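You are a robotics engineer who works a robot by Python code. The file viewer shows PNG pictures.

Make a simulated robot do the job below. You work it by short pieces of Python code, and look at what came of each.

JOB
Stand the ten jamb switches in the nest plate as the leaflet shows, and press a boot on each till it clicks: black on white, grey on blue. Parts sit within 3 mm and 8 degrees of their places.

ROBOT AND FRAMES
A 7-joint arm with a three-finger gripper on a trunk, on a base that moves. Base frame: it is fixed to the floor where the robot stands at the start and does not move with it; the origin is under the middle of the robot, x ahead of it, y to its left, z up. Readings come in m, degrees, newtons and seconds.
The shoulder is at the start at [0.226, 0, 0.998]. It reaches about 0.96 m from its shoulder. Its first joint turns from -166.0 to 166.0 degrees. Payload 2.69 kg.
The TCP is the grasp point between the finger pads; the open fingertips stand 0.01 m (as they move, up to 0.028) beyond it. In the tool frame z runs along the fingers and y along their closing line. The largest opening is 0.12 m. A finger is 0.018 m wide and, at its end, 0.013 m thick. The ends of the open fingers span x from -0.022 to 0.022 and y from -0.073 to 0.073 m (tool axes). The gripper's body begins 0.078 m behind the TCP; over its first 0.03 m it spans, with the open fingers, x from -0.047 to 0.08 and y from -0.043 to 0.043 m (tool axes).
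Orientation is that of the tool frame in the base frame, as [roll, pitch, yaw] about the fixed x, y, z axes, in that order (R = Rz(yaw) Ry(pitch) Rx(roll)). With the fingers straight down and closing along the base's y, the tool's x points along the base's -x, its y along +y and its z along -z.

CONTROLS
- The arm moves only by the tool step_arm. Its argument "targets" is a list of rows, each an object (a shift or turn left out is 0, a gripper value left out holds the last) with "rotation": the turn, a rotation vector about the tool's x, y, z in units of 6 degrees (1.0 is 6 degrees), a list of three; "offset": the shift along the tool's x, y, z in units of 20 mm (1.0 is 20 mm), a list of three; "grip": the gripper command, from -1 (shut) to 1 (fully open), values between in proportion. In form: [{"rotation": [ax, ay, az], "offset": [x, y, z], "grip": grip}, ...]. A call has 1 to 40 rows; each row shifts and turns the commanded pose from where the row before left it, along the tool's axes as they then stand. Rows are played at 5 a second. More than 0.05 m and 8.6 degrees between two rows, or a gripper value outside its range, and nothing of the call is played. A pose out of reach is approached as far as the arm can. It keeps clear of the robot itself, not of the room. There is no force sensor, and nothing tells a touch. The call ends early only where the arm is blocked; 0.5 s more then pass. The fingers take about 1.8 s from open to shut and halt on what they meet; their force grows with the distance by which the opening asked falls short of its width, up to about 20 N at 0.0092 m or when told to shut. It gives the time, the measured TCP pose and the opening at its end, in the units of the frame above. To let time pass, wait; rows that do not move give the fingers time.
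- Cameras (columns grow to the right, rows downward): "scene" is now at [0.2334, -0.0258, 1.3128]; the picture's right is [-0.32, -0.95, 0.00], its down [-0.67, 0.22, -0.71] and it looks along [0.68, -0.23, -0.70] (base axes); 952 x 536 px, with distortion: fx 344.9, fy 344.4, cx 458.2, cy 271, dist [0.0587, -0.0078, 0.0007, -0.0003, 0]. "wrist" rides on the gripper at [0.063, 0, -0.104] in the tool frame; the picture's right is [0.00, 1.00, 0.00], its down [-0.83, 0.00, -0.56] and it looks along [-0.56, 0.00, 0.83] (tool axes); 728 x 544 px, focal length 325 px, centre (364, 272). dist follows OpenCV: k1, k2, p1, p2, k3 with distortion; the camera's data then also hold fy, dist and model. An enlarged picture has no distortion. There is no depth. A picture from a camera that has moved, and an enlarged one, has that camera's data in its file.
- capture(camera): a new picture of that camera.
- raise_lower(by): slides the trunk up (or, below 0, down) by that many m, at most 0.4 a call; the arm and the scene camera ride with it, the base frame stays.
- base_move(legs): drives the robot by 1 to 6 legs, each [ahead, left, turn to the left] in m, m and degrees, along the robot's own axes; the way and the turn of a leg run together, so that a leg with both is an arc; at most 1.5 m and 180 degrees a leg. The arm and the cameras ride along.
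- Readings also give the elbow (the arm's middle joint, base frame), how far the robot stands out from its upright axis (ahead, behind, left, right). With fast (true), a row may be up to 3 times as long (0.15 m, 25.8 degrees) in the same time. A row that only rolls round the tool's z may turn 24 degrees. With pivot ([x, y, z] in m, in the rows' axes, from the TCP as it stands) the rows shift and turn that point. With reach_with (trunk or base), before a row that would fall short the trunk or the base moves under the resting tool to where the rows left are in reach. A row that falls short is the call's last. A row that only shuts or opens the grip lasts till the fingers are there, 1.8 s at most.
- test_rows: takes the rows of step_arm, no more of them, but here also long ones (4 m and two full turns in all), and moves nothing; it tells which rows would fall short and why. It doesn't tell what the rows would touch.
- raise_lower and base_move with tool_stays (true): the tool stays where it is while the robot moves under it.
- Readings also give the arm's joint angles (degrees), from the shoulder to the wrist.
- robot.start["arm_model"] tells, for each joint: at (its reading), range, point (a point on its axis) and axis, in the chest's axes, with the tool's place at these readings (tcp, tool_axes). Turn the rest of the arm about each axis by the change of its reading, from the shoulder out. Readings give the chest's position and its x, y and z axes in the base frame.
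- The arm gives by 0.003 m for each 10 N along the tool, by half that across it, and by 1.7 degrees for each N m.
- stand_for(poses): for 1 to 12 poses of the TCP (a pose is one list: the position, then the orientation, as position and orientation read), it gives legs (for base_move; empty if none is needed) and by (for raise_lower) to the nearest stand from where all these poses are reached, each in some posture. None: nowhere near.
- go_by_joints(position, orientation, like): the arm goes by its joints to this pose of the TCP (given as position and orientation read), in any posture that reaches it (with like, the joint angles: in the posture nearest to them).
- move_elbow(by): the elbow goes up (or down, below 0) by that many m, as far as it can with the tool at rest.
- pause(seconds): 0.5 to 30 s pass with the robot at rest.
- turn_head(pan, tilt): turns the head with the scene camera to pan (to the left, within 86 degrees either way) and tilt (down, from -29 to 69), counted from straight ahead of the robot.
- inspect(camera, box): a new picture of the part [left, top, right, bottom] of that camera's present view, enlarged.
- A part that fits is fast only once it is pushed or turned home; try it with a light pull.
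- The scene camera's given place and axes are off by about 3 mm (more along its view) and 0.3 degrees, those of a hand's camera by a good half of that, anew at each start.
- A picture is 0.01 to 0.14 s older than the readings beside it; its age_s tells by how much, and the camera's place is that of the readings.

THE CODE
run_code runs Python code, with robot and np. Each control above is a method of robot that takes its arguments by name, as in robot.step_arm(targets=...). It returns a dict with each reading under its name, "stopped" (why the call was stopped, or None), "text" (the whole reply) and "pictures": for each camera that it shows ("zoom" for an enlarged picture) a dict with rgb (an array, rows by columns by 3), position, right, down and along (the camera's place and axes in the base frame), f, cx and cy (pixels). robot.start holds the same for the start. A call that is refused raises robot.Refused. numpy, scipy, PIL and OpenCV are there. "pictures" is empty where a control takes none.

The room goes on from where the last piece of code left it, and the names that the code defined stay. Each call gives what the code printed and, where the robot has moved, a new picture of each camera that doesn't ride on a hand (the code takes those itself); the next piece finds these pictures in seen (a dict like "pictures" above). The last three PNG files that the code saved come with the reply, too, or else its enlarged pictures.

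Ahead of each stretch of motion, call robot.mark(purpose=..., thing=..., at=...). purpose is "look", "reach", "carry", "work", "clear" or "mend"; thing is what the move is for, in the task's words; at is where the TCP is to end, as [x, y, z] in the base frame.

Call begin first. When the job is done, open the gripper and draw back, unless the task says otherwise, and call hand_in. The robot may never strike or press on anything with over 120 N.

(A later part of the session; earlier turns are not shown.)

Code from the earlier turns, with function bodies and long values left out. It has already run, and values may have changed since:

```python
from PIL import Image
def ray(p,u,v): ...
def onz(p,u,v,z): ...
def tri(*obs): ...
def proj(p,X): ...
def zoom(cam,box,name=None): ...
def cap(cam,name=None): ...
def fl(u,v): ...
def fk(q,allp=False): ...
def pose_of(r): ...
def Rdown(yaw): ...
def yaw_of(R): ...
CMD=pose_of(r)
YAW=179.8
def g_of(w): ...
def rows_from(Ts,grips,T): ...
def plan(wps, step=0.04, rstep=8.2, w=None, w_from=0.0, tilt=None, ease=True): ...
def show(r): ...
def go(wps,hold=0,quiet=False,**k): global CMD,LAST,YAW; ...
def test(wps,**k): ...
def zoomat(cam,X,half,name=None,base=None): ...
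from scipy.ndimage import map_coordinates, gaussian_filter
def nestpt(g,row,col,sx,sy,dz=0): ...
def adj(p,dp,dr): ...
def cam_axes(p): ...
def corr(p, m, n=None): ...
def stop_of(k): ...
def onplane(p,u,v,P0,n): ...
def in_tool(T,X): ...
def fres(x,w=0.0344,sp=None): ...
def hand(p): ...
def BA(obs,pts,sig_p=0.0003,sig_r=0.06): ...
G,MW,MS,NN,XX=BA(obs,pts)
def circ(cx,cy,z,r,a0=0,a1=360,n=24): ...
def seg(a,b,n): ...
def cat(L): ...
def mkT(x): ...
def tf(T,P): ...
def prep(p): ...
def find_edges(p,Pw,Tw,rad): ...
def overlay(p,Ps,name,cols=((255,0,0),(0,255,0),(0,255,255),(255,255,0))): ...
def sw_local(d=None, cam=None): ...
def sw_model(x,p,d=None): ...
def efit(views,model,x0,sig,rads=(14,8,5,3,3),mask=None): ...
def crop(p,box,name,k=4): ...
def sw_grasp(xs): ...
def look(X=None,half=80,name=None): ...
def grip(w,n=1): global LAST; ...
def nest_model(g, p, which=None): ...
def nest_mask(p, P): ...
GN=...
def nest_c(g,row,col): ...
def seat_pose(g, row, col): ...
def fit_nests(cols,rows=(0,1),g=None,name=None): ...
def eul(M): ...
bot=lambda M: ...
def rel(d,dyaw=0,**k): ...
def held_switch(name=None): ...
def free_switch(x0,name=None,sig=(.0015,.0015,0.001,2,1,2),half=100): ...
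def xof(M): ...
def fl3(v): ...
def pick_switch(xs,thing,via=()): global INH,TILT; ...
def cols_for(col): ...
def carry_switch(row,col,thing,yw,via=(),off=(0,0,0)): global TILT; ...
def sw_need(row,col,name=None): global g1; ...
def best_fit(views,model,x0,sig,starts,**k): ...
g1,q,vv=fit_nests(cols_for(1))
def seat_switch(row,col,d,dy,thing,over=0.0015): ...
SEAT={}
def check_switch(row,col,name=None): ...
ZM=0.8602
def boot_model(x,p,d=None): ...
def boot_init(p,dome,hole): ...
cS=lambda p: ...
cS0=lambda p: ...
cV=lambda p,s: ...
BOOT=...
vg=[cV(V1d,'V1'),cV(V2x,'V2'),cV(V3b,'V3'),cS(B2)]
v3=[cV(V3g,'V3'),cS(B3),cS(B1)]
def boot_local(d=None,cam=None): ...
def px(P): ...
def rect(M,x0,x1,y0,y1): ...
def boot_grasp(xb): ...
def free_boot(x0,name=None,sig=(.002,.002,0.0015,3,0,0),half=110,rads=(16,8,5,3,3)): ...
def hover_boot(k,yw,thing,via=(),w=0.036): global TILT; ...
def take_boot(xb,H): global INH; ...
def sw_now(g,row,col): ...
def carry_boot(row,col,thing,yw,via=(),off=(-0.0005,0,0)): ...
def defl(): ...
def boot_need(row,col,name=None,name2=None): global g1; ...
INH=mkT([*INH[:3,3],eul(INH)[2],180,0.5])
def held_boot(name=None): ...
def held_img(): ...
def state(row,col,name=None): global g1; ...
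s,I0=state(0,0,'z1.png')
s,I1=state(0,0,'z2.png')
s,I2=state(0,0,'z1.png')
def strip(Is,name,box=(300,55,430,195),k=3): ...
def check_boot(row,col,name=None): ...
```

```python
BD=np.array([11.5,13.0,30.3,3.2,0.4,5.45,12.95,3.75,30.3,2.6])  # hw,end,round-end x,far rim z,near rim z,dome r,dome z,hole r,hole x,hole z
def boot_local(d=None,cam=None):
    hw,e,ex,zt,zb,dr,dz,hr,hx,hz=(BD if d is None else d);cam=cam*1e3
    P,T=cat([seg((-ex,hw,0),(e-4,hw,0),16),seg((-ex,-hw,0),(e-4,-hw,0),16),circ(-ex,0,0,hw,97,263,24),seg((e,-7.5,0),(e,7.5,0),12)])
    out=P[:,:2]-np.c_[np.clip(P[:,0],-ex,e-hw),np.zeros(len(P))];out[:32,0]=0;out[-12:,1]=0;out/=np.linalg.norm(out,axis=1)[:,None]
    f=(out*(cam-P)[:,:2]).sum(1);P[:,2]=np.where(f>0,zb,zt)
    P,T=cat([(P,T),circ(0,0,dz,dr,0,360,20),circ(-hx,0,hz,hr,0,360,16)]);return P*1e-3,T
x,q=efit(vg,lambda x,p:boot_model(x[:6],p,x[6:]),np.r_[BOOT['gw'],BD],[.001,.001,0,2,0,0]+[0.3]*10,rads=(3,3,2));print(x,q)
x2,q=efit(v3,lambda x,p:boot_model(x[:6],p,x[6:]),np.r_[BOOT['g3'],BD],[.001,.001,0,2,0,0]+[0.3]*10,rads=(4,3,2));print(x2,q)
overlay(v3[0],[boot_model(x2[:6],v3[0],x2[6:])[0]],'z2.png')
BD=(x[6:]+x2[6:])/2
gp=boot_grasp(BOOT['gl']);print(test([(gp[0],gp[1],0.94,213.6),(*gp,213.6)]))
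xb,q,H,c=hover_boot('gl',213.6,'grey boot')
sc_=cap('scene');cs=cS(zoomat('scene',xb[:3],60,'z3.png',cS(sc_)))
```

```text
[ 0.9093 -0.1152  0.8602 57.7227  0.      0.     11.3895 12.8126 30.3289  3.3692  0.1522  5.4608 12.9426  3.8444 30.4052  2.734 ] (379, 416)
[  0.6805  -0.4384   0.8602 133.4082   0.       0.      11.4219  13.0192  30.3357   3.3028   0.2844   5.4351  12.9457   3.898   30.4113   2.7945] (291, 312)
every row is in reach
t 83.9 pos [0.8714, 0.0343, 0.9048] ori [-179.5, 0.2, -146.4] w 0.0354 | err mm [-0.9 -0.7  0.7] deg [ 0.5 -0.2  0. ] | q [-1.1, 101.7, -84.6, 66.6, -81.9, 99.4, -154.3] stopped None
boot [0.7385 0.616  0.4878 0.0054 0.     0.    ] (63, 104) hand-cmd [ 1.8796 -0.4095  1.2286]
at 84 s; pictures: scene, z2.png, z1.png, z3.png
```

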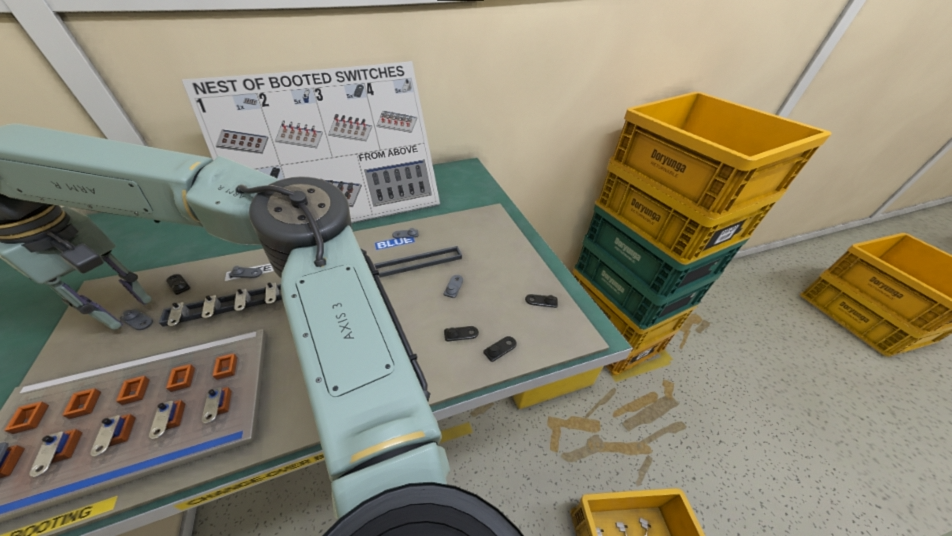

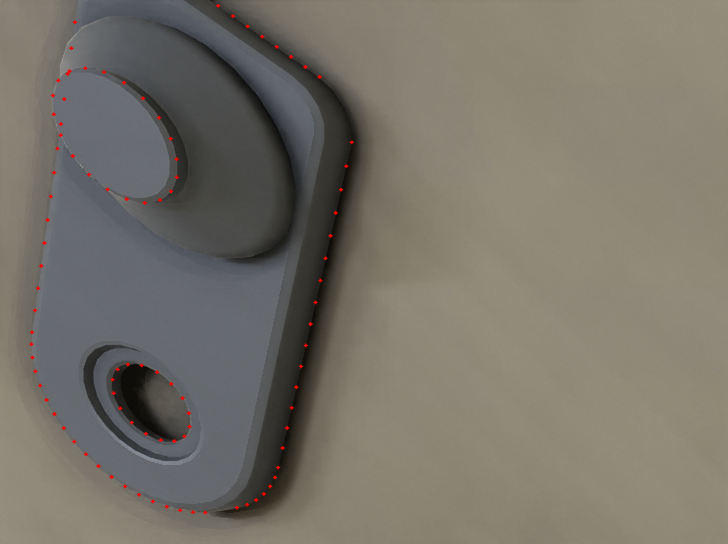

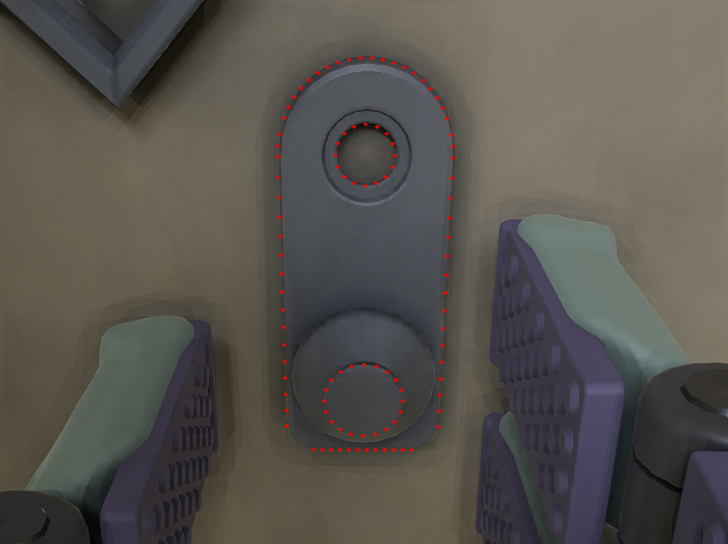

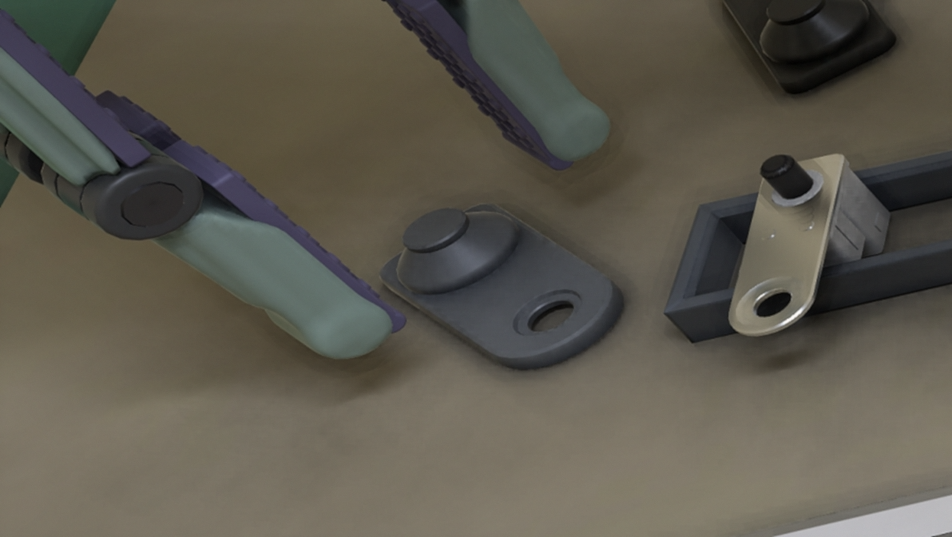

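```python
BZ=0.0275
def take_boot(xb,H):
    global INH
    gp=boot_grasp(xb);d=gp-H[:3,3];dy=(xb[3]-yaw_of(H)+90)%180-90;p=CMD[:3,3].copy()
    if np.hypot(*d[:2])>0.006 or abs(dy)>6 or abs(d[2]+0.016)>0.0035: raise RuntimeError('large correction %s %s'%(d,dy))
    go([(p[0]+d[0],p[1]+d[1],p[2]-0.007,YAW+dy),(*(p+d),YAW+dy)],step=[0.007,0.005],hold=1)
    x,q,H,c=free_boot(xb,rads=(10,5,3,3));ih=in_tool(H,x[:3])*1e3;print('before closing',ih,q,'defl',defl().round(1))
    if ih[2]>29 or abs(ih[1])>2.5: raise RuntimeError('check height')
    r=grip(0.0)
    x,q,H,c=free_boot(x,'z1.png',sig=(.001,.001,.0005,2,0,0),rads=(10,5,3,3));INH=np.linalg.inv(H)@mkT(x);print('held',INH[:3,3]*1e3,eul(INH).round(2),q)
    if not 0.0195<r['width']<0.0245: raise RuntimeError('width')
def held_boot(name=None):
    H=hand(cap('wrist'));x,q,H,c=free_boot(xof(H@INH),name,sig=(.0007,.0007,.0002,1,0.2,0.2),rads=(8,5,3,3))
    I=np.linalg.inv(H)@mkT(x);print('boot in hand',I[:3,3]*1e3,eul(I).round(2),q)
    return mkT(x),H,c
take_boot(xb,H)
carry_boot(0,1,'grey boot onto blue jamb switch',GN[3]+180)
d,dy=boot_need(0,1,'z2.png')
```

```text
t 85.2 pos [0.8715, 0.0365, 0.8874] ori [-179.4, 0.4, -146.5] w 0.0354 | err mm [0.3 0.5 0.4] deg [ 0.6  -0.4   0.04] | q [-0.7, 100.4, -85.3, 67.9, -82.6, 98.1, -153.6] stopped None
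before closing [-5.731   0.4569 30.0695] (86, 104) defl [ 0.9 -0.7  0.6]
Traceback (most recent call last):
  File "code50", line 17, in <module>
    take_boot(xb,H)
    ~~~~~~~~~^^^^^^
  File "code50", line 9, in take_boot
    if ih[2]>29 or abs(ih[1])>2.5: raise RuntimeError('check height')
                                   ^^^^^^^^^^^^^^^^^^^^^^^^^^^^^^^^^^
RuntimeError: check height
at 85 s; pictures: scene, 297_zoom.png
```

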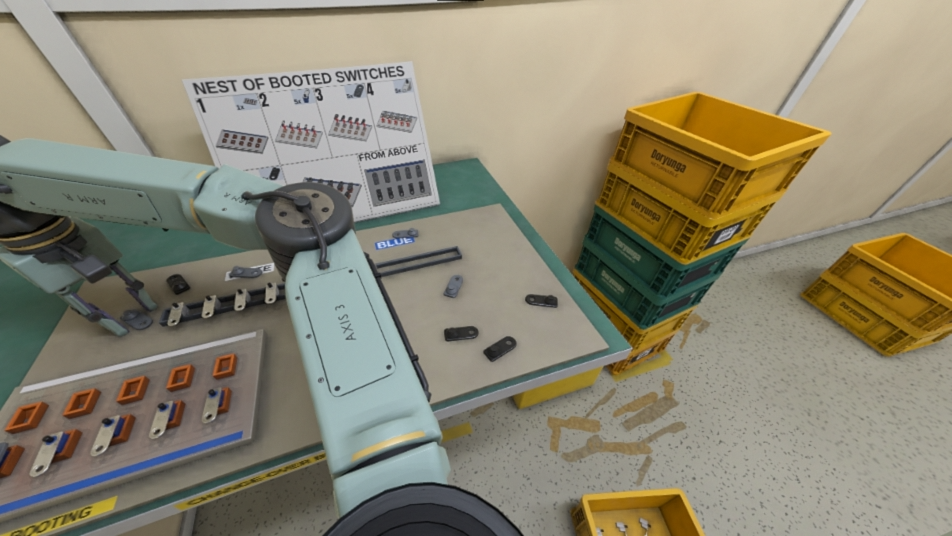

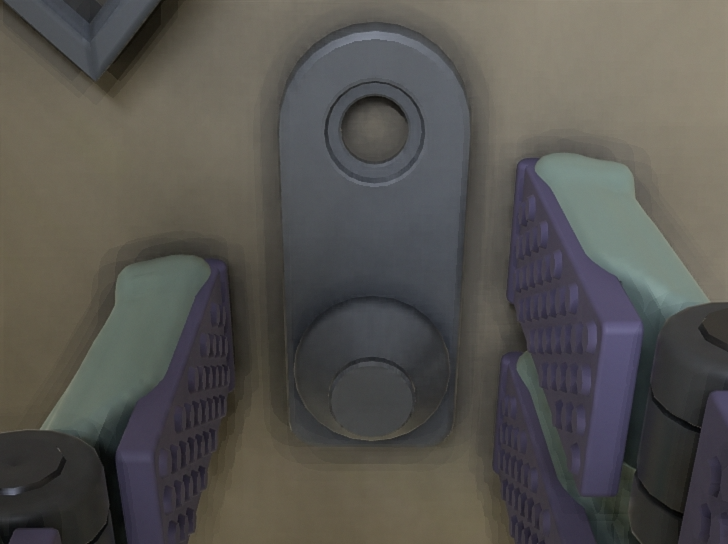

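```python
x,q,H,c=free_boot(xb,rads=(10,5,3,3));print(in_tool(H,x[:3])*1e3,q)
c0=corr(I1,MW);H0=hand(I1);x0=xof(H0@mkT([-0.0047,-0.0001,0.0277,180,180,0.5]))
xa,q=efit([c0],boot_model,x0,(.001,.001,.003,2,0,0),rads=(8,5,3,3));print('first boot, same model',in_tool(H0,xa[:3])*1e3,q)
# rescale on the present view with the height fixed
o=c['position'];X=x[:3];k=(in_tool(H,o)[2]-0.0277)/(in_tool(H,o)[2]-in_tool(H,X)[2]);xn=x.copy();xn[:3]=o+(X-o)*k
xc,q=efit([c],lambda y,p:boot_model(y[:6],p,y[6:]),np.r_[xn,BD*k],[.001,.001,0,2,0,0]+[0.15,0.15,0.15,0,0,0.15,0,0.15,0.15,0],rads=(4,3,2));print(k,xc,q,in_tool(H,xc[:3])*1e3)
overlay(c,[boot_model(xc[:6],c,xc[6:])[0]],'z1.png')
zs=zoomat('scene',xb[:3],50,'z2.png',cS(sc_))
```

```text
[-5.7302  0.4512 30.072 ] (86, 104)
first boot, same model [-5.0749 -0.1293 27.8332] (67, 104)
0.9822152776543135 [ 0.8761  0.0386  0.8611 33.0553  0.      0.     11.2192 12.7114 29.7147  3.2767  0.2144  5.3968 12.7139  3.7217 29.9604  2.7151] (87, 104) [-4.514   0.4317 27.6998]
at 85 s; pictures: z1.png, z2.png
```

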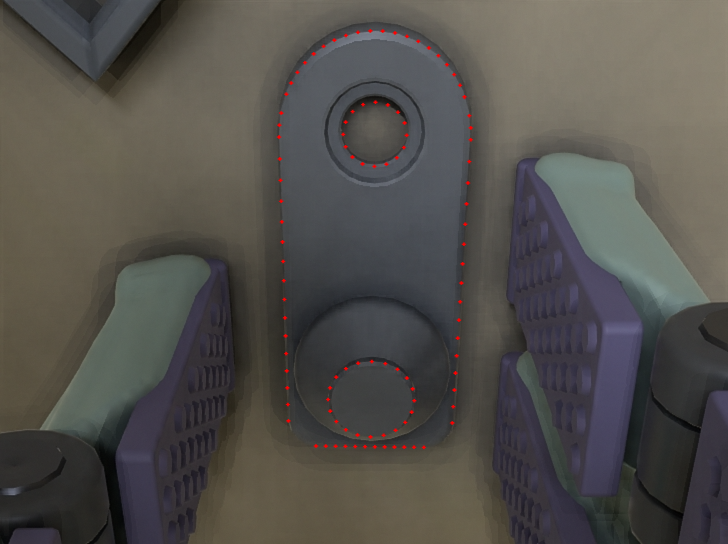

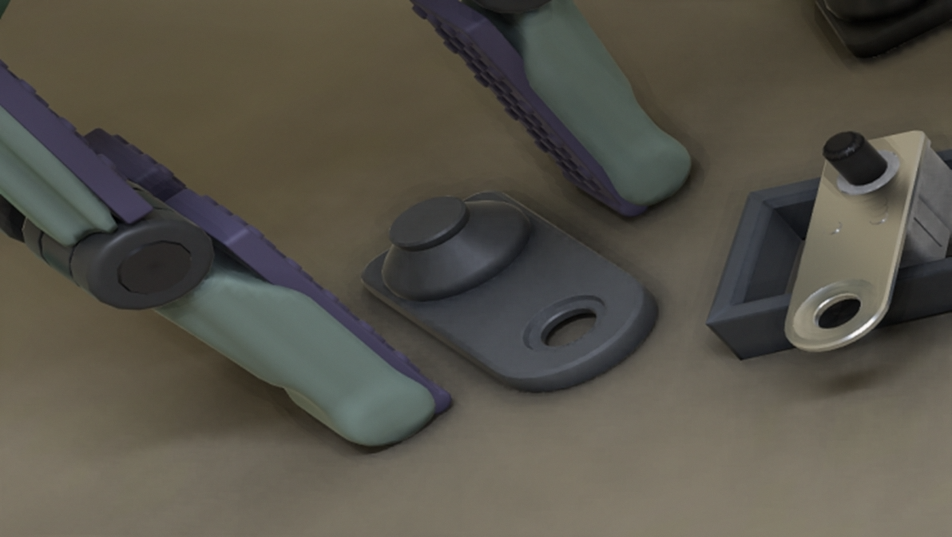

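```python
def chroma(p):
    q=dict(p);a=gaussian_filter(p['rgb'].astype(float),(1.2,1.2,0))
    q['_im']=np.stack([(a[...,0]-a[...,2])/45,(a[...,1]-a[...,2])/45,0.25*np.log(a.mean(2)+25)],-1);return q
cc=chroma(c)
xn=xof(H@mkT([-0.0047,0.0004,0.0277,180,180,0.5]));xn[4:]=0
for dz in (-0.002,0,0.002):
    xc,q=efit([cc],boot_model,xn+[0,0,dz,0,0,0],(.002,.002,.003,2,0,0),rads=(14,8,5,3,3));print(in_tool(H,xc[:3])*1e3,xc[3],q)
overlay(c,[boot_model(xc,c)[0]],'z1.png')
Image.fromarray(np.clip(cc['_im'][...,0]*200+120,0,255).astype(np.uint8)).save('z2.png')
```

```text
[-4.6117  0.5974 28.3839] 33.34407394848953 (67, 104)
[-4.6073  0.5968 28.3729] 33.34055265703559 (68, 104)
[-4.6025  0.5964 28.3607] 33.339281314683554 (68, 104)
at 85 s; pictures: z1.png, z2.png
```

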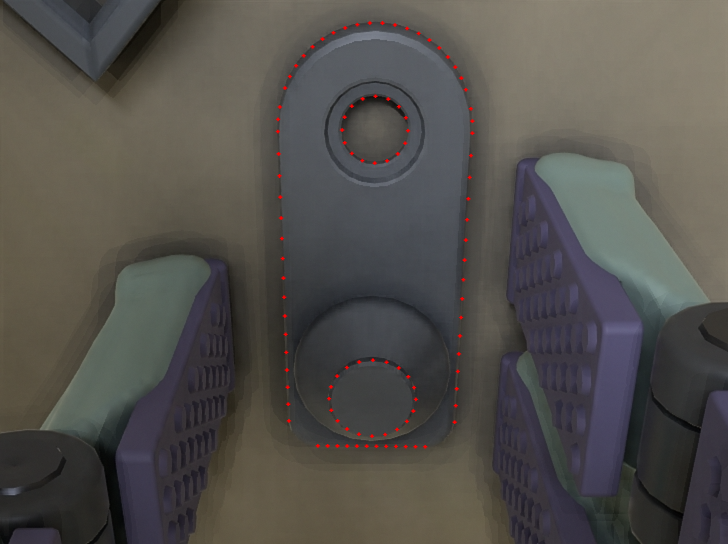

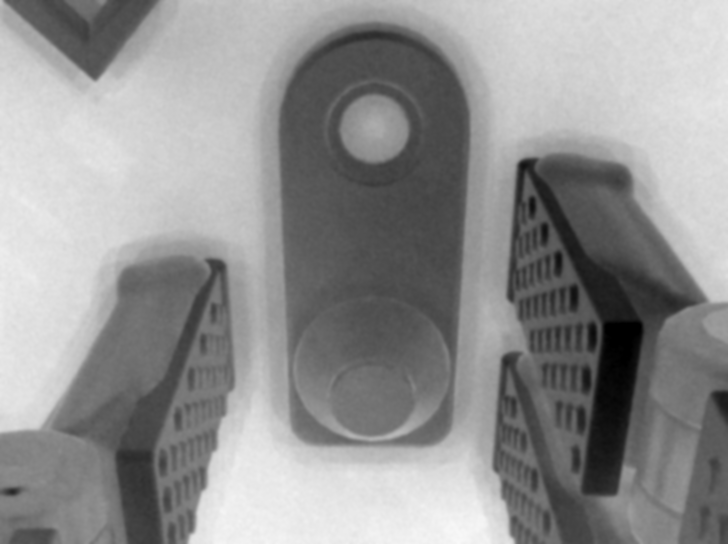

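```python
def free_boot(x0,name=None,sig=(.002,.002,0.0015,3,0,0),half=110,rads=(16,8,5,3,3),chro=True):
    c,H=look(X=tf(mkT(x0),np.array([[-0.014,0,0.004]]))[0],half=half)
    x,q=efit([chroma(c) if chro else c],boot_model,x0,sig,rads=rads)
    if name: overlay(c,[boot_model(x,c)[0]],name)
    return x,q,H,c
def close_boot(x):
    global INH,IREF
    r=grip(0.0)
    x,q,H,c=free_boot(x,'z1.png',sig=(.001,.001,.0003,2,0,0),rads=(8,5,3,3));INH=np.linalg.inv(H)@mkT(x);print('held',INH[:3,3]*1e3,eul(INH).round(2),q)
    IREF=held_img()
    if not 0.0195<r['width']<0.0245: raise RuntimeError('width')
def take_boot(xb,H):
    gp=boot_grasp(xb);d=gp-H[:3,3];dy=(xb[3]-yaw_of(H)+90)%180-90;p=CMD[:3,3].copy()
    if np.hypot(*d[:2])>0.006 or abs(dy)>6 or abs(d[2]+0.016)>0.0035: raise RuntimeError('large correction %s %s'%(d,dy))
    go([(p[0]+d[0],p[1]+d[1],p[2]-0.007,YAW+dy),(*(p+d),YAW+dy)],step=[0.007,0.005],hold=1)
    x,q,H,c=free_boot(xb,rads=(12,6,3,3));ih=in_tool(H,x[:3])*1e3;print('before closing',ih,q,'defl',defl().round(1))
    if ih[2]>29.2 or abs(ih[1])>2.5: raise RuntimeError('check height')
    close_boot(x)
def held_boot(name=None):
    H=hand(cap('wrist'));x,q,H,c=free_boot(xof(H@INH),name,sig=(.0004,.0004,.0002,0.7,0.1,0.1),rads=(4,3,2),chro=False)
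    I=np.linalg.inv(H)@mkT(x);print('boot in hand',I[:3,3]*1e3,eul(I).round(2),q)
    return mkT(x),H,c
close_boot(xc)
carry_boot(0,1,'grey boot onto blue jamb switch',GN[3]+180)
d,dy=boot_need(0,1,'z2.png')
zoom('scene',[0,410,110,490],'z3.png');
```

```text
t 86.0 pos [0.8708, 0.0359, 0.8874] ori [-179.7, 0.4, -146.4] w 0.0231 | err mm [-0.4 -0.1  0.4] deg [ 0.3  -0.4  -0.06] | q [-0.7, 100.4, -85.3, 67.9, -82.5, 98.1, -153.6] stopped None
held [-4.6188 -0.0224 27.9065] [-179.75   -0.28 -179.8 ] (72, 104)
t 88.8 pos [0.6601, 0.0707, 0.934] ori [179.8, 0.3, 169.6] w 0.0231 | err mm [-1.6 -1.  -1.1] deg [-0.2  -0.3   0.07] | q [5.2, 109.5, -79.4, 104.4, -68.8, 94.8, -77.2] stopped None
boot in hand [-4.5931 -0.0984 27.7719] [-179.75   -0.27 -179.82] (94, 104)
grid [-0.6865  1.4891  0.1838  0.042 ] (56, 480) need [ -0.1969   0.7342 -12.2093] yaw 0.25 defl [ 0.   0.1 -1.8]
at 89 s; pictures: scene, z1.png, z2.png, z3.png
```

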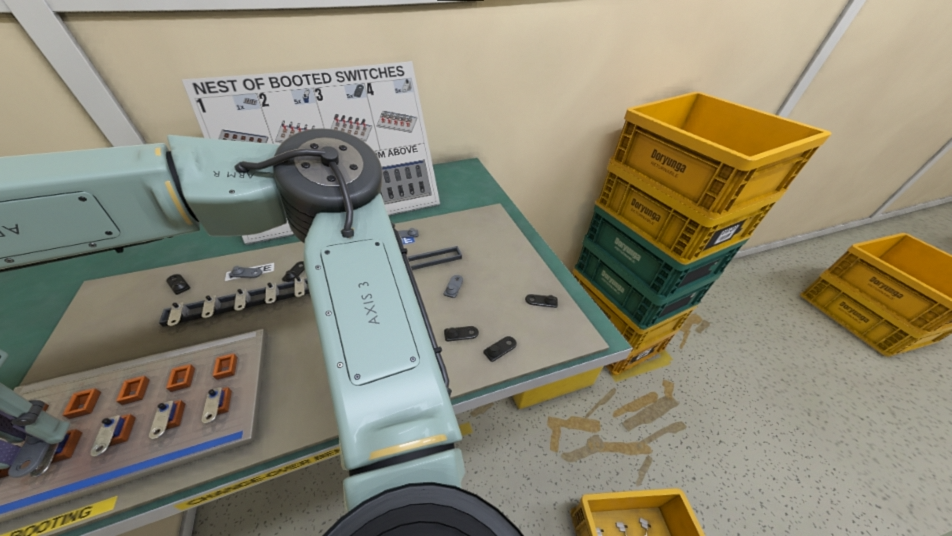

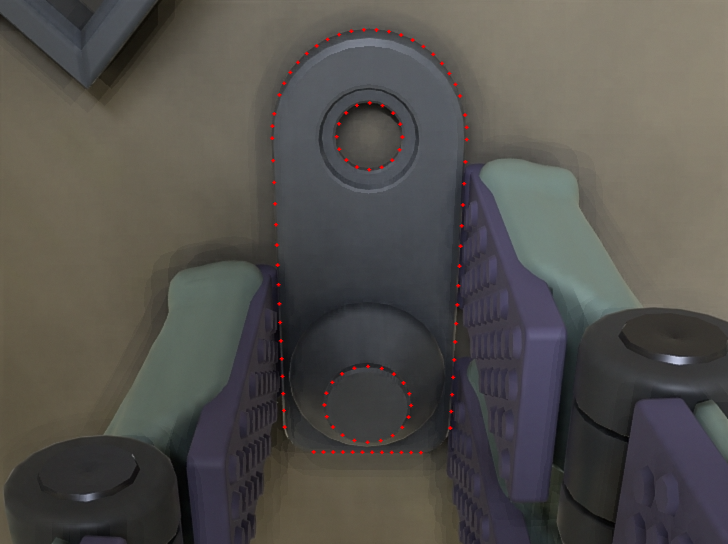

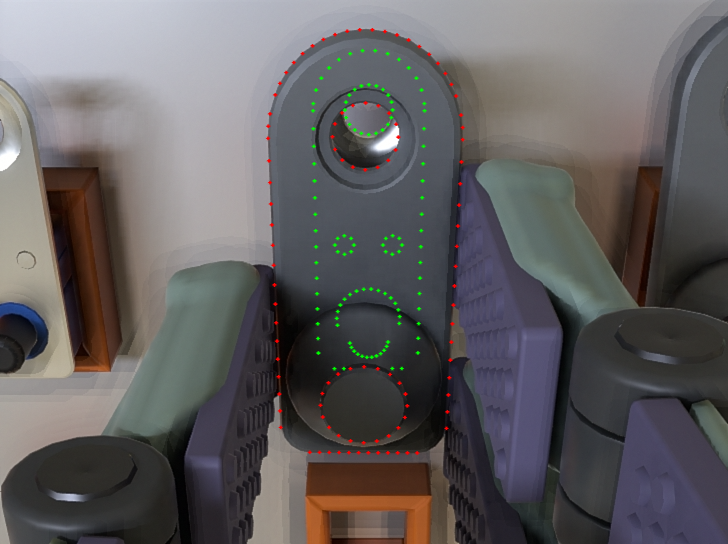

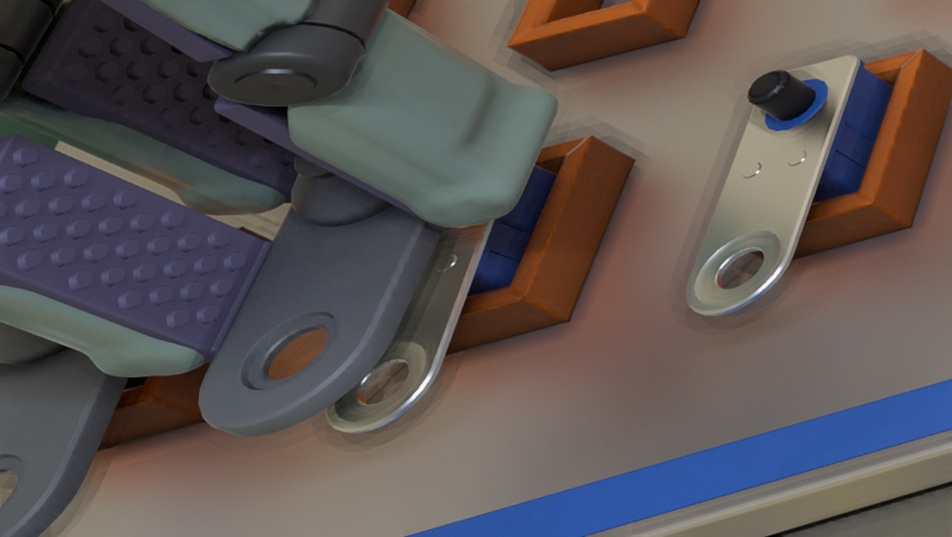

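```python
def hole_img():
    b=corr(cap('wrist'),MW);X=tf(hand(b)@INH,np.array([[-0.0303,0,0.003]]))[0]
    global HBOX
    if HBOX is None:
        u,v=np.round(proj(b,X)[0]);HBOX=[u-60,v-45,u+60,v+45]
    return zoom('wrist',HBOX)
def press_boot(row,col,d,dy,thing,push=0.0058,pull=0.0032):
    global HBOX,PI
    HBOX=None
    if np.hypot(*d[:2])>0.004 or abs(dy)>2.5: raise RuntimeError('large correction')
    ex=seat_pose(GN,row,col)[:3,0];lean=eul(SEAT[row,col])[1]<-2
    p=CMD[:3,3].copy();a=p+d;y=YAW+dy
    e0=-0.0003*ex if lean else 0*ex;e1=0.0011*ex if lean else 0*ex
    robot.mark(purpose='work',thing='press '+thing,at=fl3(a+e1-[0,0,0.0023]))
    go([(*(a+e0)[:2],p[2]-0.002,y),(*(a+e0+[0,0,0.002]),y),(*(a+e1-[0,0,0.002]),y),(*(a+e1-[0,0,0.002+push]),y)],step=[0.003,0.004,0.002,0.002],hold=2,ease=False)
    s1,_=state(row,col);A=hole_img()
    robot.mark(purpose='work',thing='light pull on '+thing,at=fl3(CMD[:3,3]+[0,0,push+pull]))
    rel([0,0,push+pull],step=0.003,hold=1,quiet=True)
    s2,z=state(row,col);B=hole_img();PI=(A,B)
    print('pressed: boot bottom below plate top',round(INH[2,3]*1e3-s1[2],2),' pull rose',round(s2[2]-s1[2],2))
    strip([A,B],'z1.png',box=(244,152,484,392),k=2);Image.fromarray(np.hstack([IREF['rgb'],z['rgb']])).save('z2.png')
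    return s1,s2
s1,s2=press_boot(0,1,d,dy,'grey boot on blue jamb switch')
```

```text
t 90.9 pos [0.6628, 0.0726, 0.9192] ori [179.6, 0.8, 169.5] w 0.0231 | err mm [0.2 0.4 4.1] deg [-0.4  -0.8   0.41] | q [5.1, 108.6, -80.7, 105.2, -70.3, 93.6, -76.9] stopped None
switch origin in hand [-3.26 -0.37 25.75] pitch/roll of hand [179.6    0.72] (62, 480) defl [0.3 0.9 4.7] w 0.0231
switch origin in hand [-3.1  -0.26 28.36] pitch/roll of hand [179.73   0.26] (64, 480) defl [-0.7  0.8 -1.4] w 0.0231
pressed: boot bottom below plate top 2.16  pull rose 2.61
at 92 s; pictures: scene, z1.png, z2.png
```

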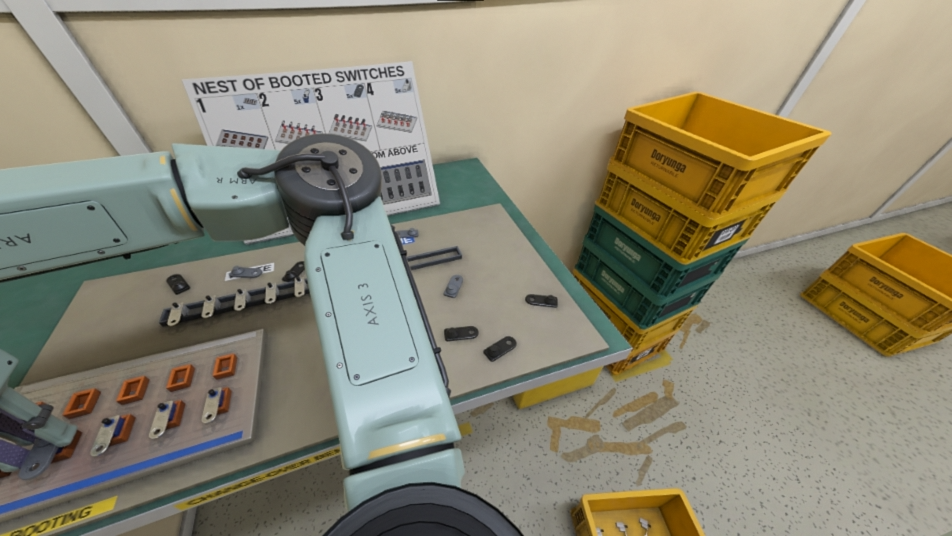

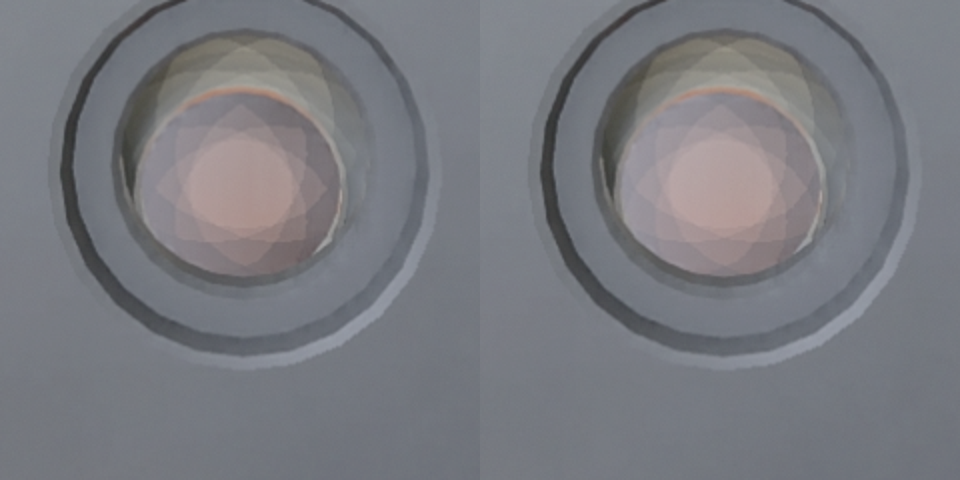

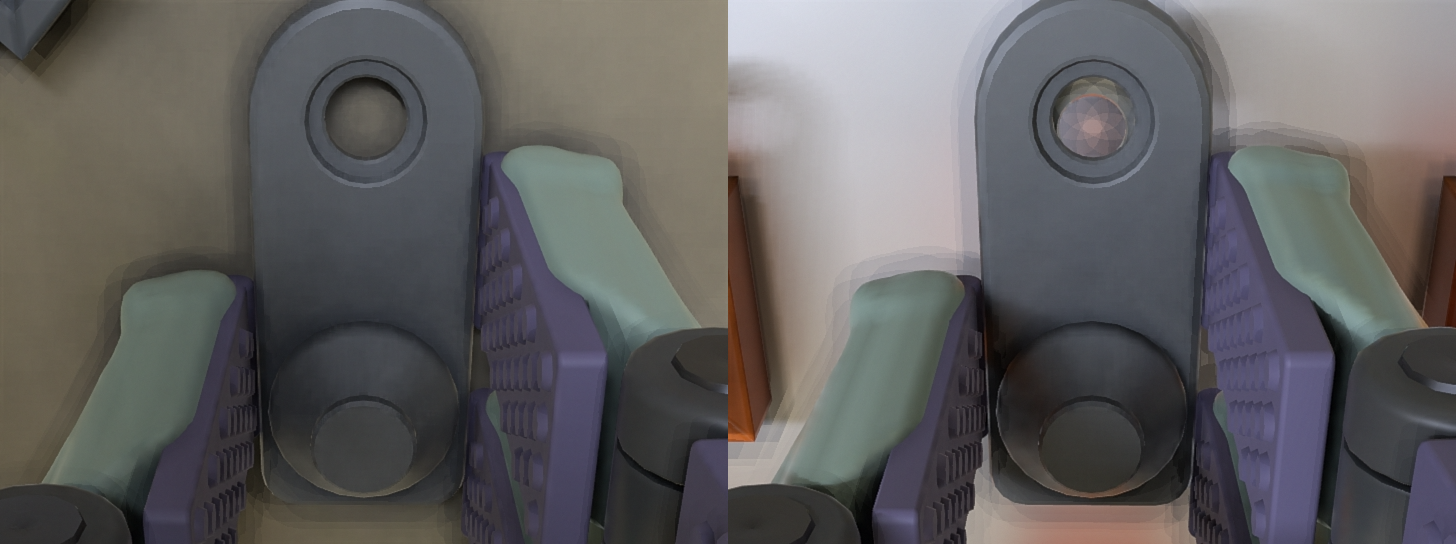

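```python
def set_down(row,col,s1,s2,thing,xt=-0.0009):
    H=hand(cap('wrist'));M0=seat_pose(g1,row,col);b=in_tool(M0,(H@INH)[:3,3])
    d=M0[:3,0]*(xt-b[0])+M0[:3,1]*(-b[1]);print('boot vs ideal before set-down',b*1e3)
    dz=(s2[2]-s1[2])*1e-3+0.0012;p=CMD[:3,3].copy()
    robot.mark(purpose='work',thing='seat '+thing+' in its nest',at=fl3(p+d-[0,0,dz]))
    go([(*(p+d-[0,0,dz/2]),YAW),(*(p+d-[0,0,dz]),YAW)],step=0.0025,hold=1,quiet=True)
    robot.mark(purpose='clear',thing=thing,at=fl3(CMD[:3,3]+[0,0,0.028]))
    grip(0.036)
    rel([0,0,0.028],step=0.014,quiet=True)
set_down(0,1,s1,s2,'booted blue switch')
c=check_boot(0,1,'z1.png');cap('wrist','w.png');zoom('scene',[0,410,110,490],'z3.png');
```

```text
boot vs ideal before set-down [-0.2073 -0.0586  0.4566]
t 93.5 pos [0.6623, 0.0737, 0.9186] ori [179.9, 0.5, 169.6] w 0.0354 | err mm [ 0.4  1.3 -1.7] deg [-0.1  -0.5   0.32] | q [5.0, 108.6, -80.7, 105.2, -70.2, 93.7, -76.8] stopped None
boot vs ideal plate [-0.7844  0.3768 -1.8408] [ 0.45 -0.08 -0.25] (83, 104)
at 94 s; pictures: scene, z1.png, w.png, z3.png
```

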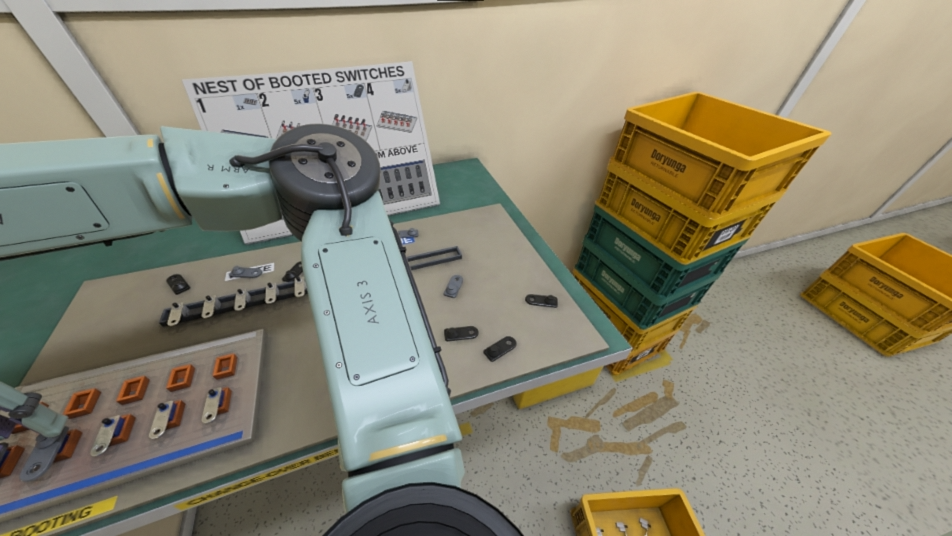

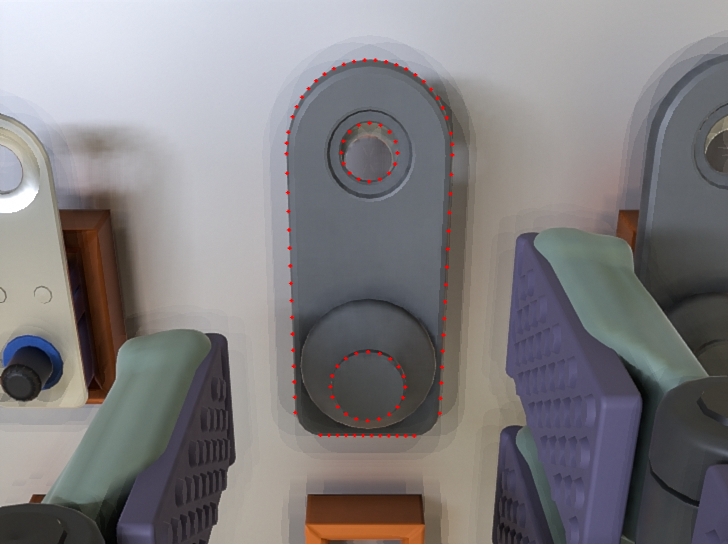

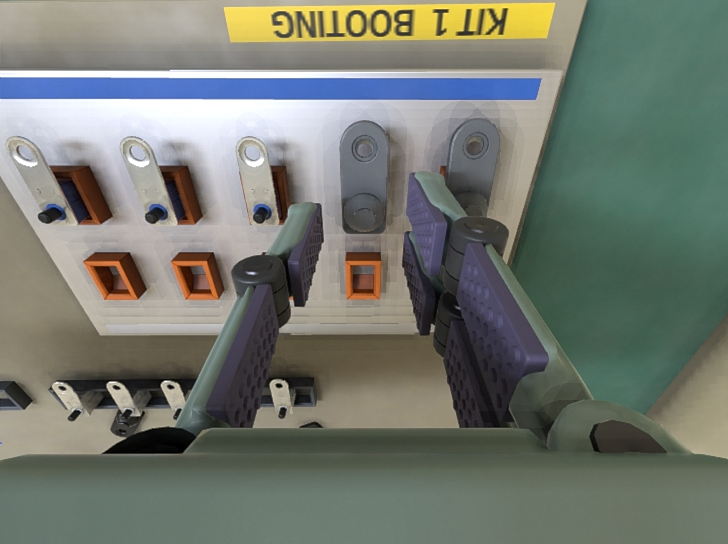

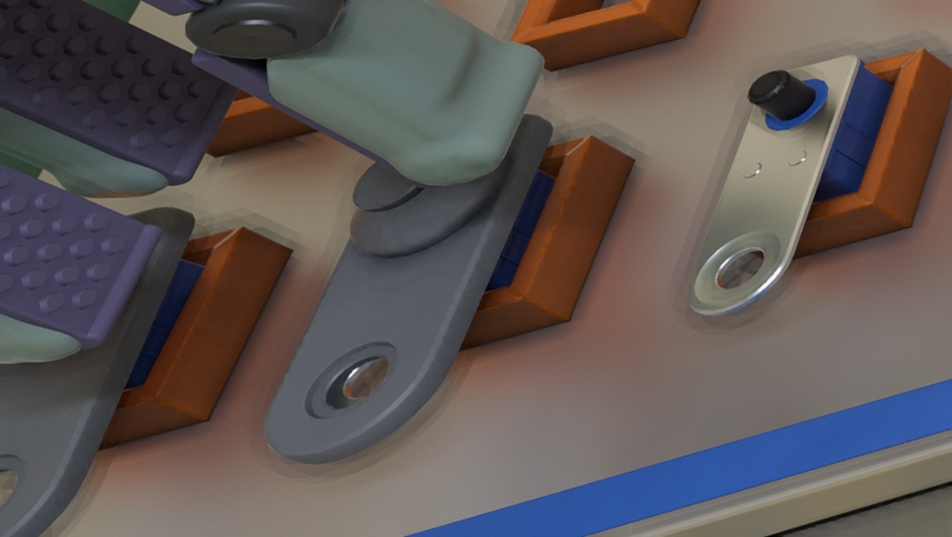

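```python
def refresh(row,col):
    g1,q0,vv=fit_nests(cols_for(col));M0=seat_pose(g1,row,col);x0=xof(M0)
    c,H=look(X=tf(M0,np.array([[-0.012,0,0]]))[0],half=100)
    st=[np.r_[M0[:3,0]*dx,0,0,dp] for dx,dp in((0,0),(-0.0016,-4))]
    x,q=best_fit([c],lambda x,p:sw_model(x,p),x0+[0,0,0.0005,0,0,0],(.0015,.0015,0.0005,2,0.5,2),st)
    E=np.linalg.inv(M0)@mkT(x);print('switch',row,col,'now',E[:3,3]*1e3,eul(E).round(2),q,'before',SEAT[row,col][:3,3]*1e3,eul(SEAT[row,col]).round(2))
    return E
for k in (2,3,4): refresh(0,k)
gp=boot_grasp(BOOT['g1']);print(test([(gp[0],gp[1],0.94,69.1),(*gp,69.1)]))
xb,q,H,c=hover_boot('g1',69.1,'grey boot')
take_boot(xb,H)
carry_boot(0,2,'grey boot onto blue jamb switch',GN[3]+180)
d,dy=boot_need(0,2,'z2.png')
```

```text
switch 0 2 now [-0.109   0.8022  0.5089] [-0.09  0.61 -0.23] (105, 114) before [-0.1412  0.5054  0.5962] [-0.07  0.51  0.13]
switch 0 3 now [-0.0849  0.2636  0.5181] [-0.38  0.89 -0.61] (90, 114) before [-0.1188 -0.4674  0.6792] [-0.04  0.67 -0.04]
switch 0 4 now [-0.0685  0.6787  0.4751] [-0.44 -0.23 -0.34] (79, 114) before [-0.102  -0.3865  0.5232] [ 0.01  0.59 -0.51]
every row is in reach
t 98.0 pos [0.8679, -0.4383, 0.9023] ori [179.6, -0.4, 69.1] w 0.0354 | err mm [-1.4 -1.5 -1.4] deg [-0.4  0.4  0. ] | q [49.5, 105.7, -88.7, 75.8, -75.1, 94.4, -51.4] stopped None
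boot [ 0.0335  0.5733 -1.6199 -0.2012  0.      0.    ] (74, 104) hand-cmd [ 0.297  -0.2673 -0.9357]
t 99.1 pos [0.8684, -0.4361, 0.8883] ori [179.5, -0.4, 69.1] w 0.0361 | err mm [-0.7 -0.2  1.3] deg [-0.5   0.4  -0.05] | q [49.7, 104.6, -89.5, 76.9, -75.9, 93.2, -50.8] stopped None
before closing [-5.978   0.0683 29.4334] (78, 104) defl [-0.9 -0.5  0.5]
Traceback (most recent call last):
  File "code56", line 12, in <module>
    take_boot(xb,H)
    ~~~~~~~~~^^^^^^
  File "code53", line 18, in take_boot
    if ih[2]>29.2 or abs(ih[1])>2.5: raise RuntimeError('check height')
                                     ^^^^^^^^^^^^^^^^^^^^^^^^^^^^^^^^^^
RuntimeError: check height
at 99 s; pictures: scene, z1.png
```

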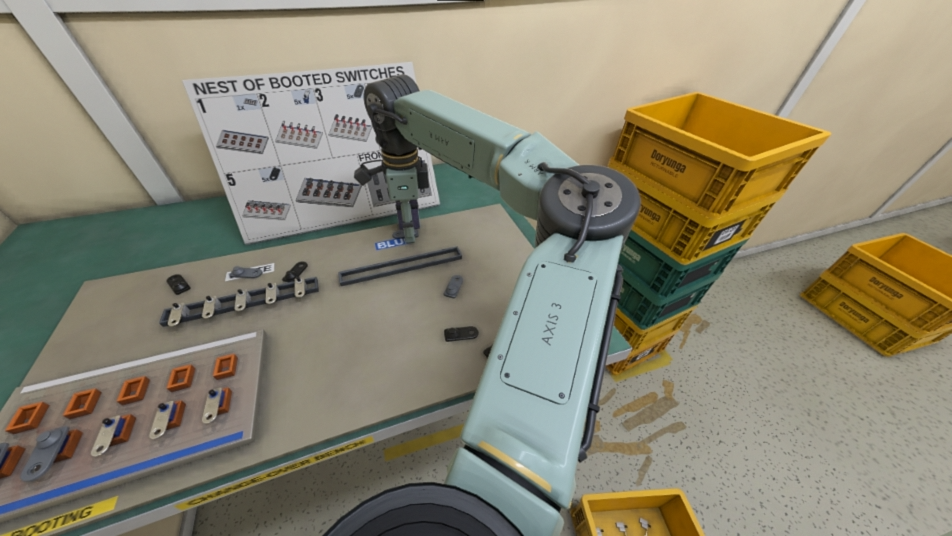

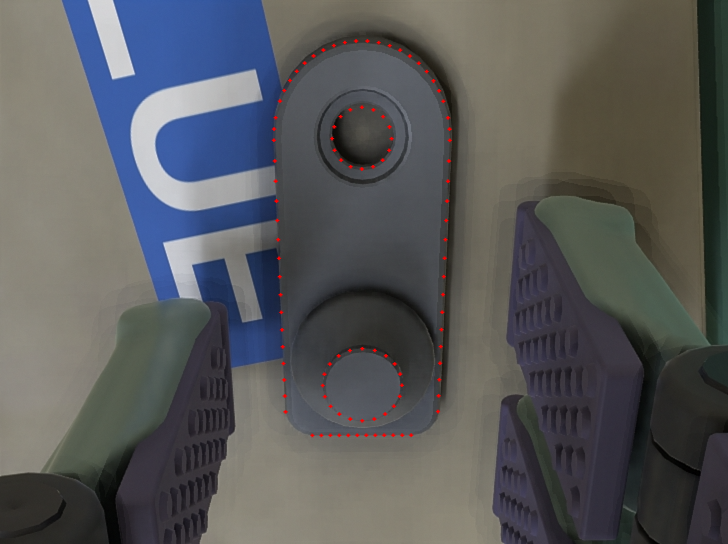

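```python
_fe=find_edges
BSIGN=np.r_[-np.ones(16),np.ones(16),np.ones(24),np.ones(12),np.zeros(20),-np.ones(16)]  # +1: brighter on the right of the tangent, seen from above
def signed(p):
    q=dict(p);a=gaussian_filter(p['rgb'].astype(float),(1.0,1.0,0));q['_s']=np.log(a.mean(2)+20)+(a[...,0]-a[...,2])/130;return q
def find_edges(p,Pw,Tw,rad):
    if '_s' not in p: return _fe(p,Pw,Tw,rad)
    im=p['_s'];uv=proj(p,Pw);t=proj(p,Pw+Tw*1e-4)-uv;t/=np.linalg.norm(t,axis=1)[:,None];n=np.c_[-t[:,1],t[:,0]]
    o=proj(p,Pw+np.cross(Tw,[0,0,1])*1e-4)-uv;sg=np.sign((o*n).sum(1))*BSIGN
    s=np.arange(-rad-1,rad+1.01,0.5);prof=0
    for k in(-3,0,3):
        xy=uv[:,None]+n[:,None]*s[None,:,None]+t[:,None]*k;prof=prof+map_coordinates(im,[xy[...,1],xy[...,0]],order=1,mode='nearest')/3
    g=prof[:,4:]-prof[:,:-4];g=np.where(sg[:,None]==0,abs(g),g*sg[:,None]);ss=s[2:-2]
    i=np.clip((g*np.exp(-0.5*(ss/(rad*1.2))**2)).argmax(1),1,len(ss)-2);r=np.arange(len(i));a,b,c=g[r,i-1],g[r,i],g[r,i+1]
    d=ss[i]+np.clip(0.25*(a-c)/np.minimum(a-2*b+c,-1e-6),-0.5,0.5)
    H,W=im.shape;ok=(b>0.03)&(uv[:,0]>3)&(uv[:,0]<W-3)&(uv[:,1]>3)&(uv[:,1]<H-3)
    return uv+n*d[:,None],n,ok
def free_boot(x0,name=None,sig=(.002,.002,0.0007,3,0,0),half=110,rads=(16,8,5,3,3),chro=True):
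    c,H=look(X=tf(mkT(x0),np.array([[-0.014,0,0.004]]))[0],half=half)
    x,q=efit([signed(c)],boot_model,x0,sig,rads=rads)
    if name: overlay(c,[boot_model(x,c)[0]],name)
    return x,q,H,c
x0=xb.copy();x0[2]=ZM
x,q,H,c=free_boot(x0,'z1.png',sig=(.002,.002,0.003,3,0,0));print(in_tool(H,x[:3])*1e3,q)
xa,q=efit([signed(cc)],boot_model,xc,(.002,.002,.003,2,0,0),rads=(16,8,5,3,3));print('second boot on mat',in_tool(hand(zoom('wrist',[0,0,200,150])),xa[:3])*0+(xa-xc)[:3]*1e3,q)
for I in (I1,IREF):
    H0=hand(I);xa,q=efit([signed(corr(I,MW))],boot_model,xof(H0@mkT([-0.0047,-0.0001,0.0277,180,180,0])),(.001,.001,.003,2,0,0),rads=(10,5,3,3));print('held',in_tool(H0,xa[:3])*1e3,q)
```

```text
[-2.8728  0.384  24.2859] (36, 104)
second boot on mat [-0.0408 -0.2787  0.4396] (68, 104)
held [-5.0735 -0.2365 27.8455] (60, 104)
held [-4.4638  0.1959 27.5814] (50, 104)
at 99 s; pictures: z1.png
```

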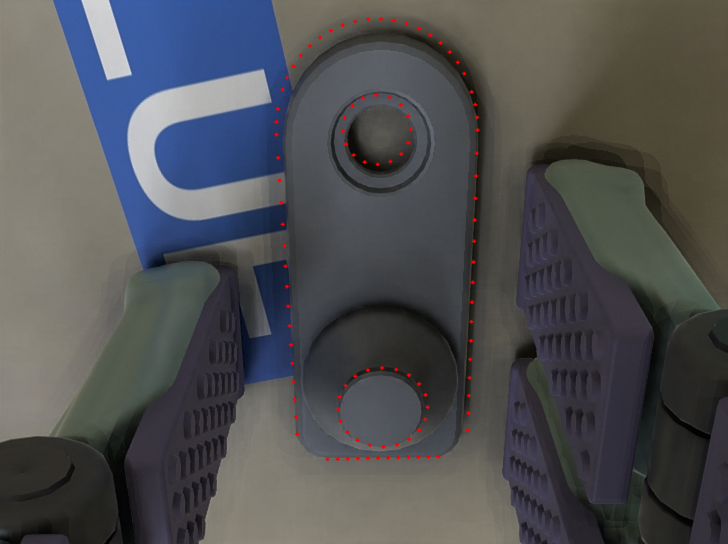

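```python
def free_boot(x0,name=None,sig=(.002,.002,0.0002,3,0,0),half=110,rads=(16,8,5,3,3),chro=True):
    c,H=look(X=tf(mkT(x0),np.array([[-0.014,0,0.004]]))[0],half=half)
    x,q=efit([chroma(c) if chro else c],boot_model,x0,sig,rads=rads)
    if name: overlay(c,[boot_model(x,c)[0]],name)
    return x,q,H,c
def at_mat(xb):
    H=hand(cap('wrist'));x=xb.copy();x[2]=H[2,3]-0.0278;return x
def close_boot(x):
    global INH,IREF
    r=grip(0.0)
    x,q,H,c=free_boot(at_mat(x),'z1.png',sig=(.001,.001,0,2,0,0),rads=(10,6,4,3));INH=np.linalg.inv(H)@mkT(x);print('held',INH[:3,3]*1e3,eul(INH).round(2),q)
    IREF=held_img()
    if not 0.0195<r['width']<0.0245: raise RuntimeError('width')
def take_boot(xb,H):
    gp=boot_grasp(xb);d=gp-H[:3,3];dy=(xb[3]-yaw_of(H)+90)%180-90;p=CMD[:3,3].copy();d[2]=0.8872-p[2]
    if np.hypot(*d[:2])>0.006 or abs(dy)>6: raise RuntimeError('large correction %s %s'%(d,dy))
    go([(p[0]+d[0],p[1]+d[1],p[2]-0.007,YAW+dy),(*(p+d),YAW+dy)],step=[0.007,0.005],hold=1)
    x,q,H,c=free_boot(at_mat(xb),sig=(.002,.002,0,2,0,0),rads=(12,6,3,3));ih=in_tool(H,x[:3])*1e3;print('before closing',ih,q,'defl',defl().round(1))
    if abs(ih[1])>2.5 or defl()[2]>1.8: raise RuntimeError('check place')
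    close_boot(x)
def held_boot(name=None):
    global INH
    H=hand(cap('wrist'));x,q,H,c=free_boot(xof(H@INH),name,sig=(.0006,.0006,.0002,0.7,0.1,0.1),rads=(8,5,3,2),chro=False)
    I=np.linalg.inv(H)@mkT(x);print('boot in hand',I[:3,3]*1e3,eul(I).round(2),q)
    if q[0]>70: INH=I
    return H@INH,H,c
close_boot(xb)
carry_boot(0,2,'grey boot onto blue jamb switch',GN[3]+180)
d,dy=boot_need(0,2,'z2.png')
```

```text
t 99.9 pos [0.868, -0.4361, 0.8879] ori [179.7, -0.3, 69.1] w 0.0231 | err mm [-1.1 -0.2  0.9] deg [-0.3   0.3  -0.05] | q [49.6, 104.6, -89.6, 76.9, -75.8, 93.3, -50.8] stopped None
held [-4.9718  0.0084 27.7686] [179.65   0.37 179.9 ] (69, 104)
t 104.2 pos [0.6538, 0.0207, 0.9328] ori [179.8, 0.4, 169.4] w 0.0231 | err mm [ 0.1 -0.4 -2.2] deg [-0.2  -0.4   0.27] | q [14.0, 109.8, -76.8, 111.9, -67.2, 94.2, -78.0] stopped None
boot in hand [-4.9102 -0.0667 27.5773] [ 179.65    0.4  -179.9 ] (93, 104)
grid [ 0.8139  0.8072  1.0929 -0.0177] (46, 480) need [ -0.9605   1.1624 -12.301 ] yaw 0.42 defl [-0.8 -0.2 -1.5]
at 104 s; pictures: scene, z1.png, z2.png
```

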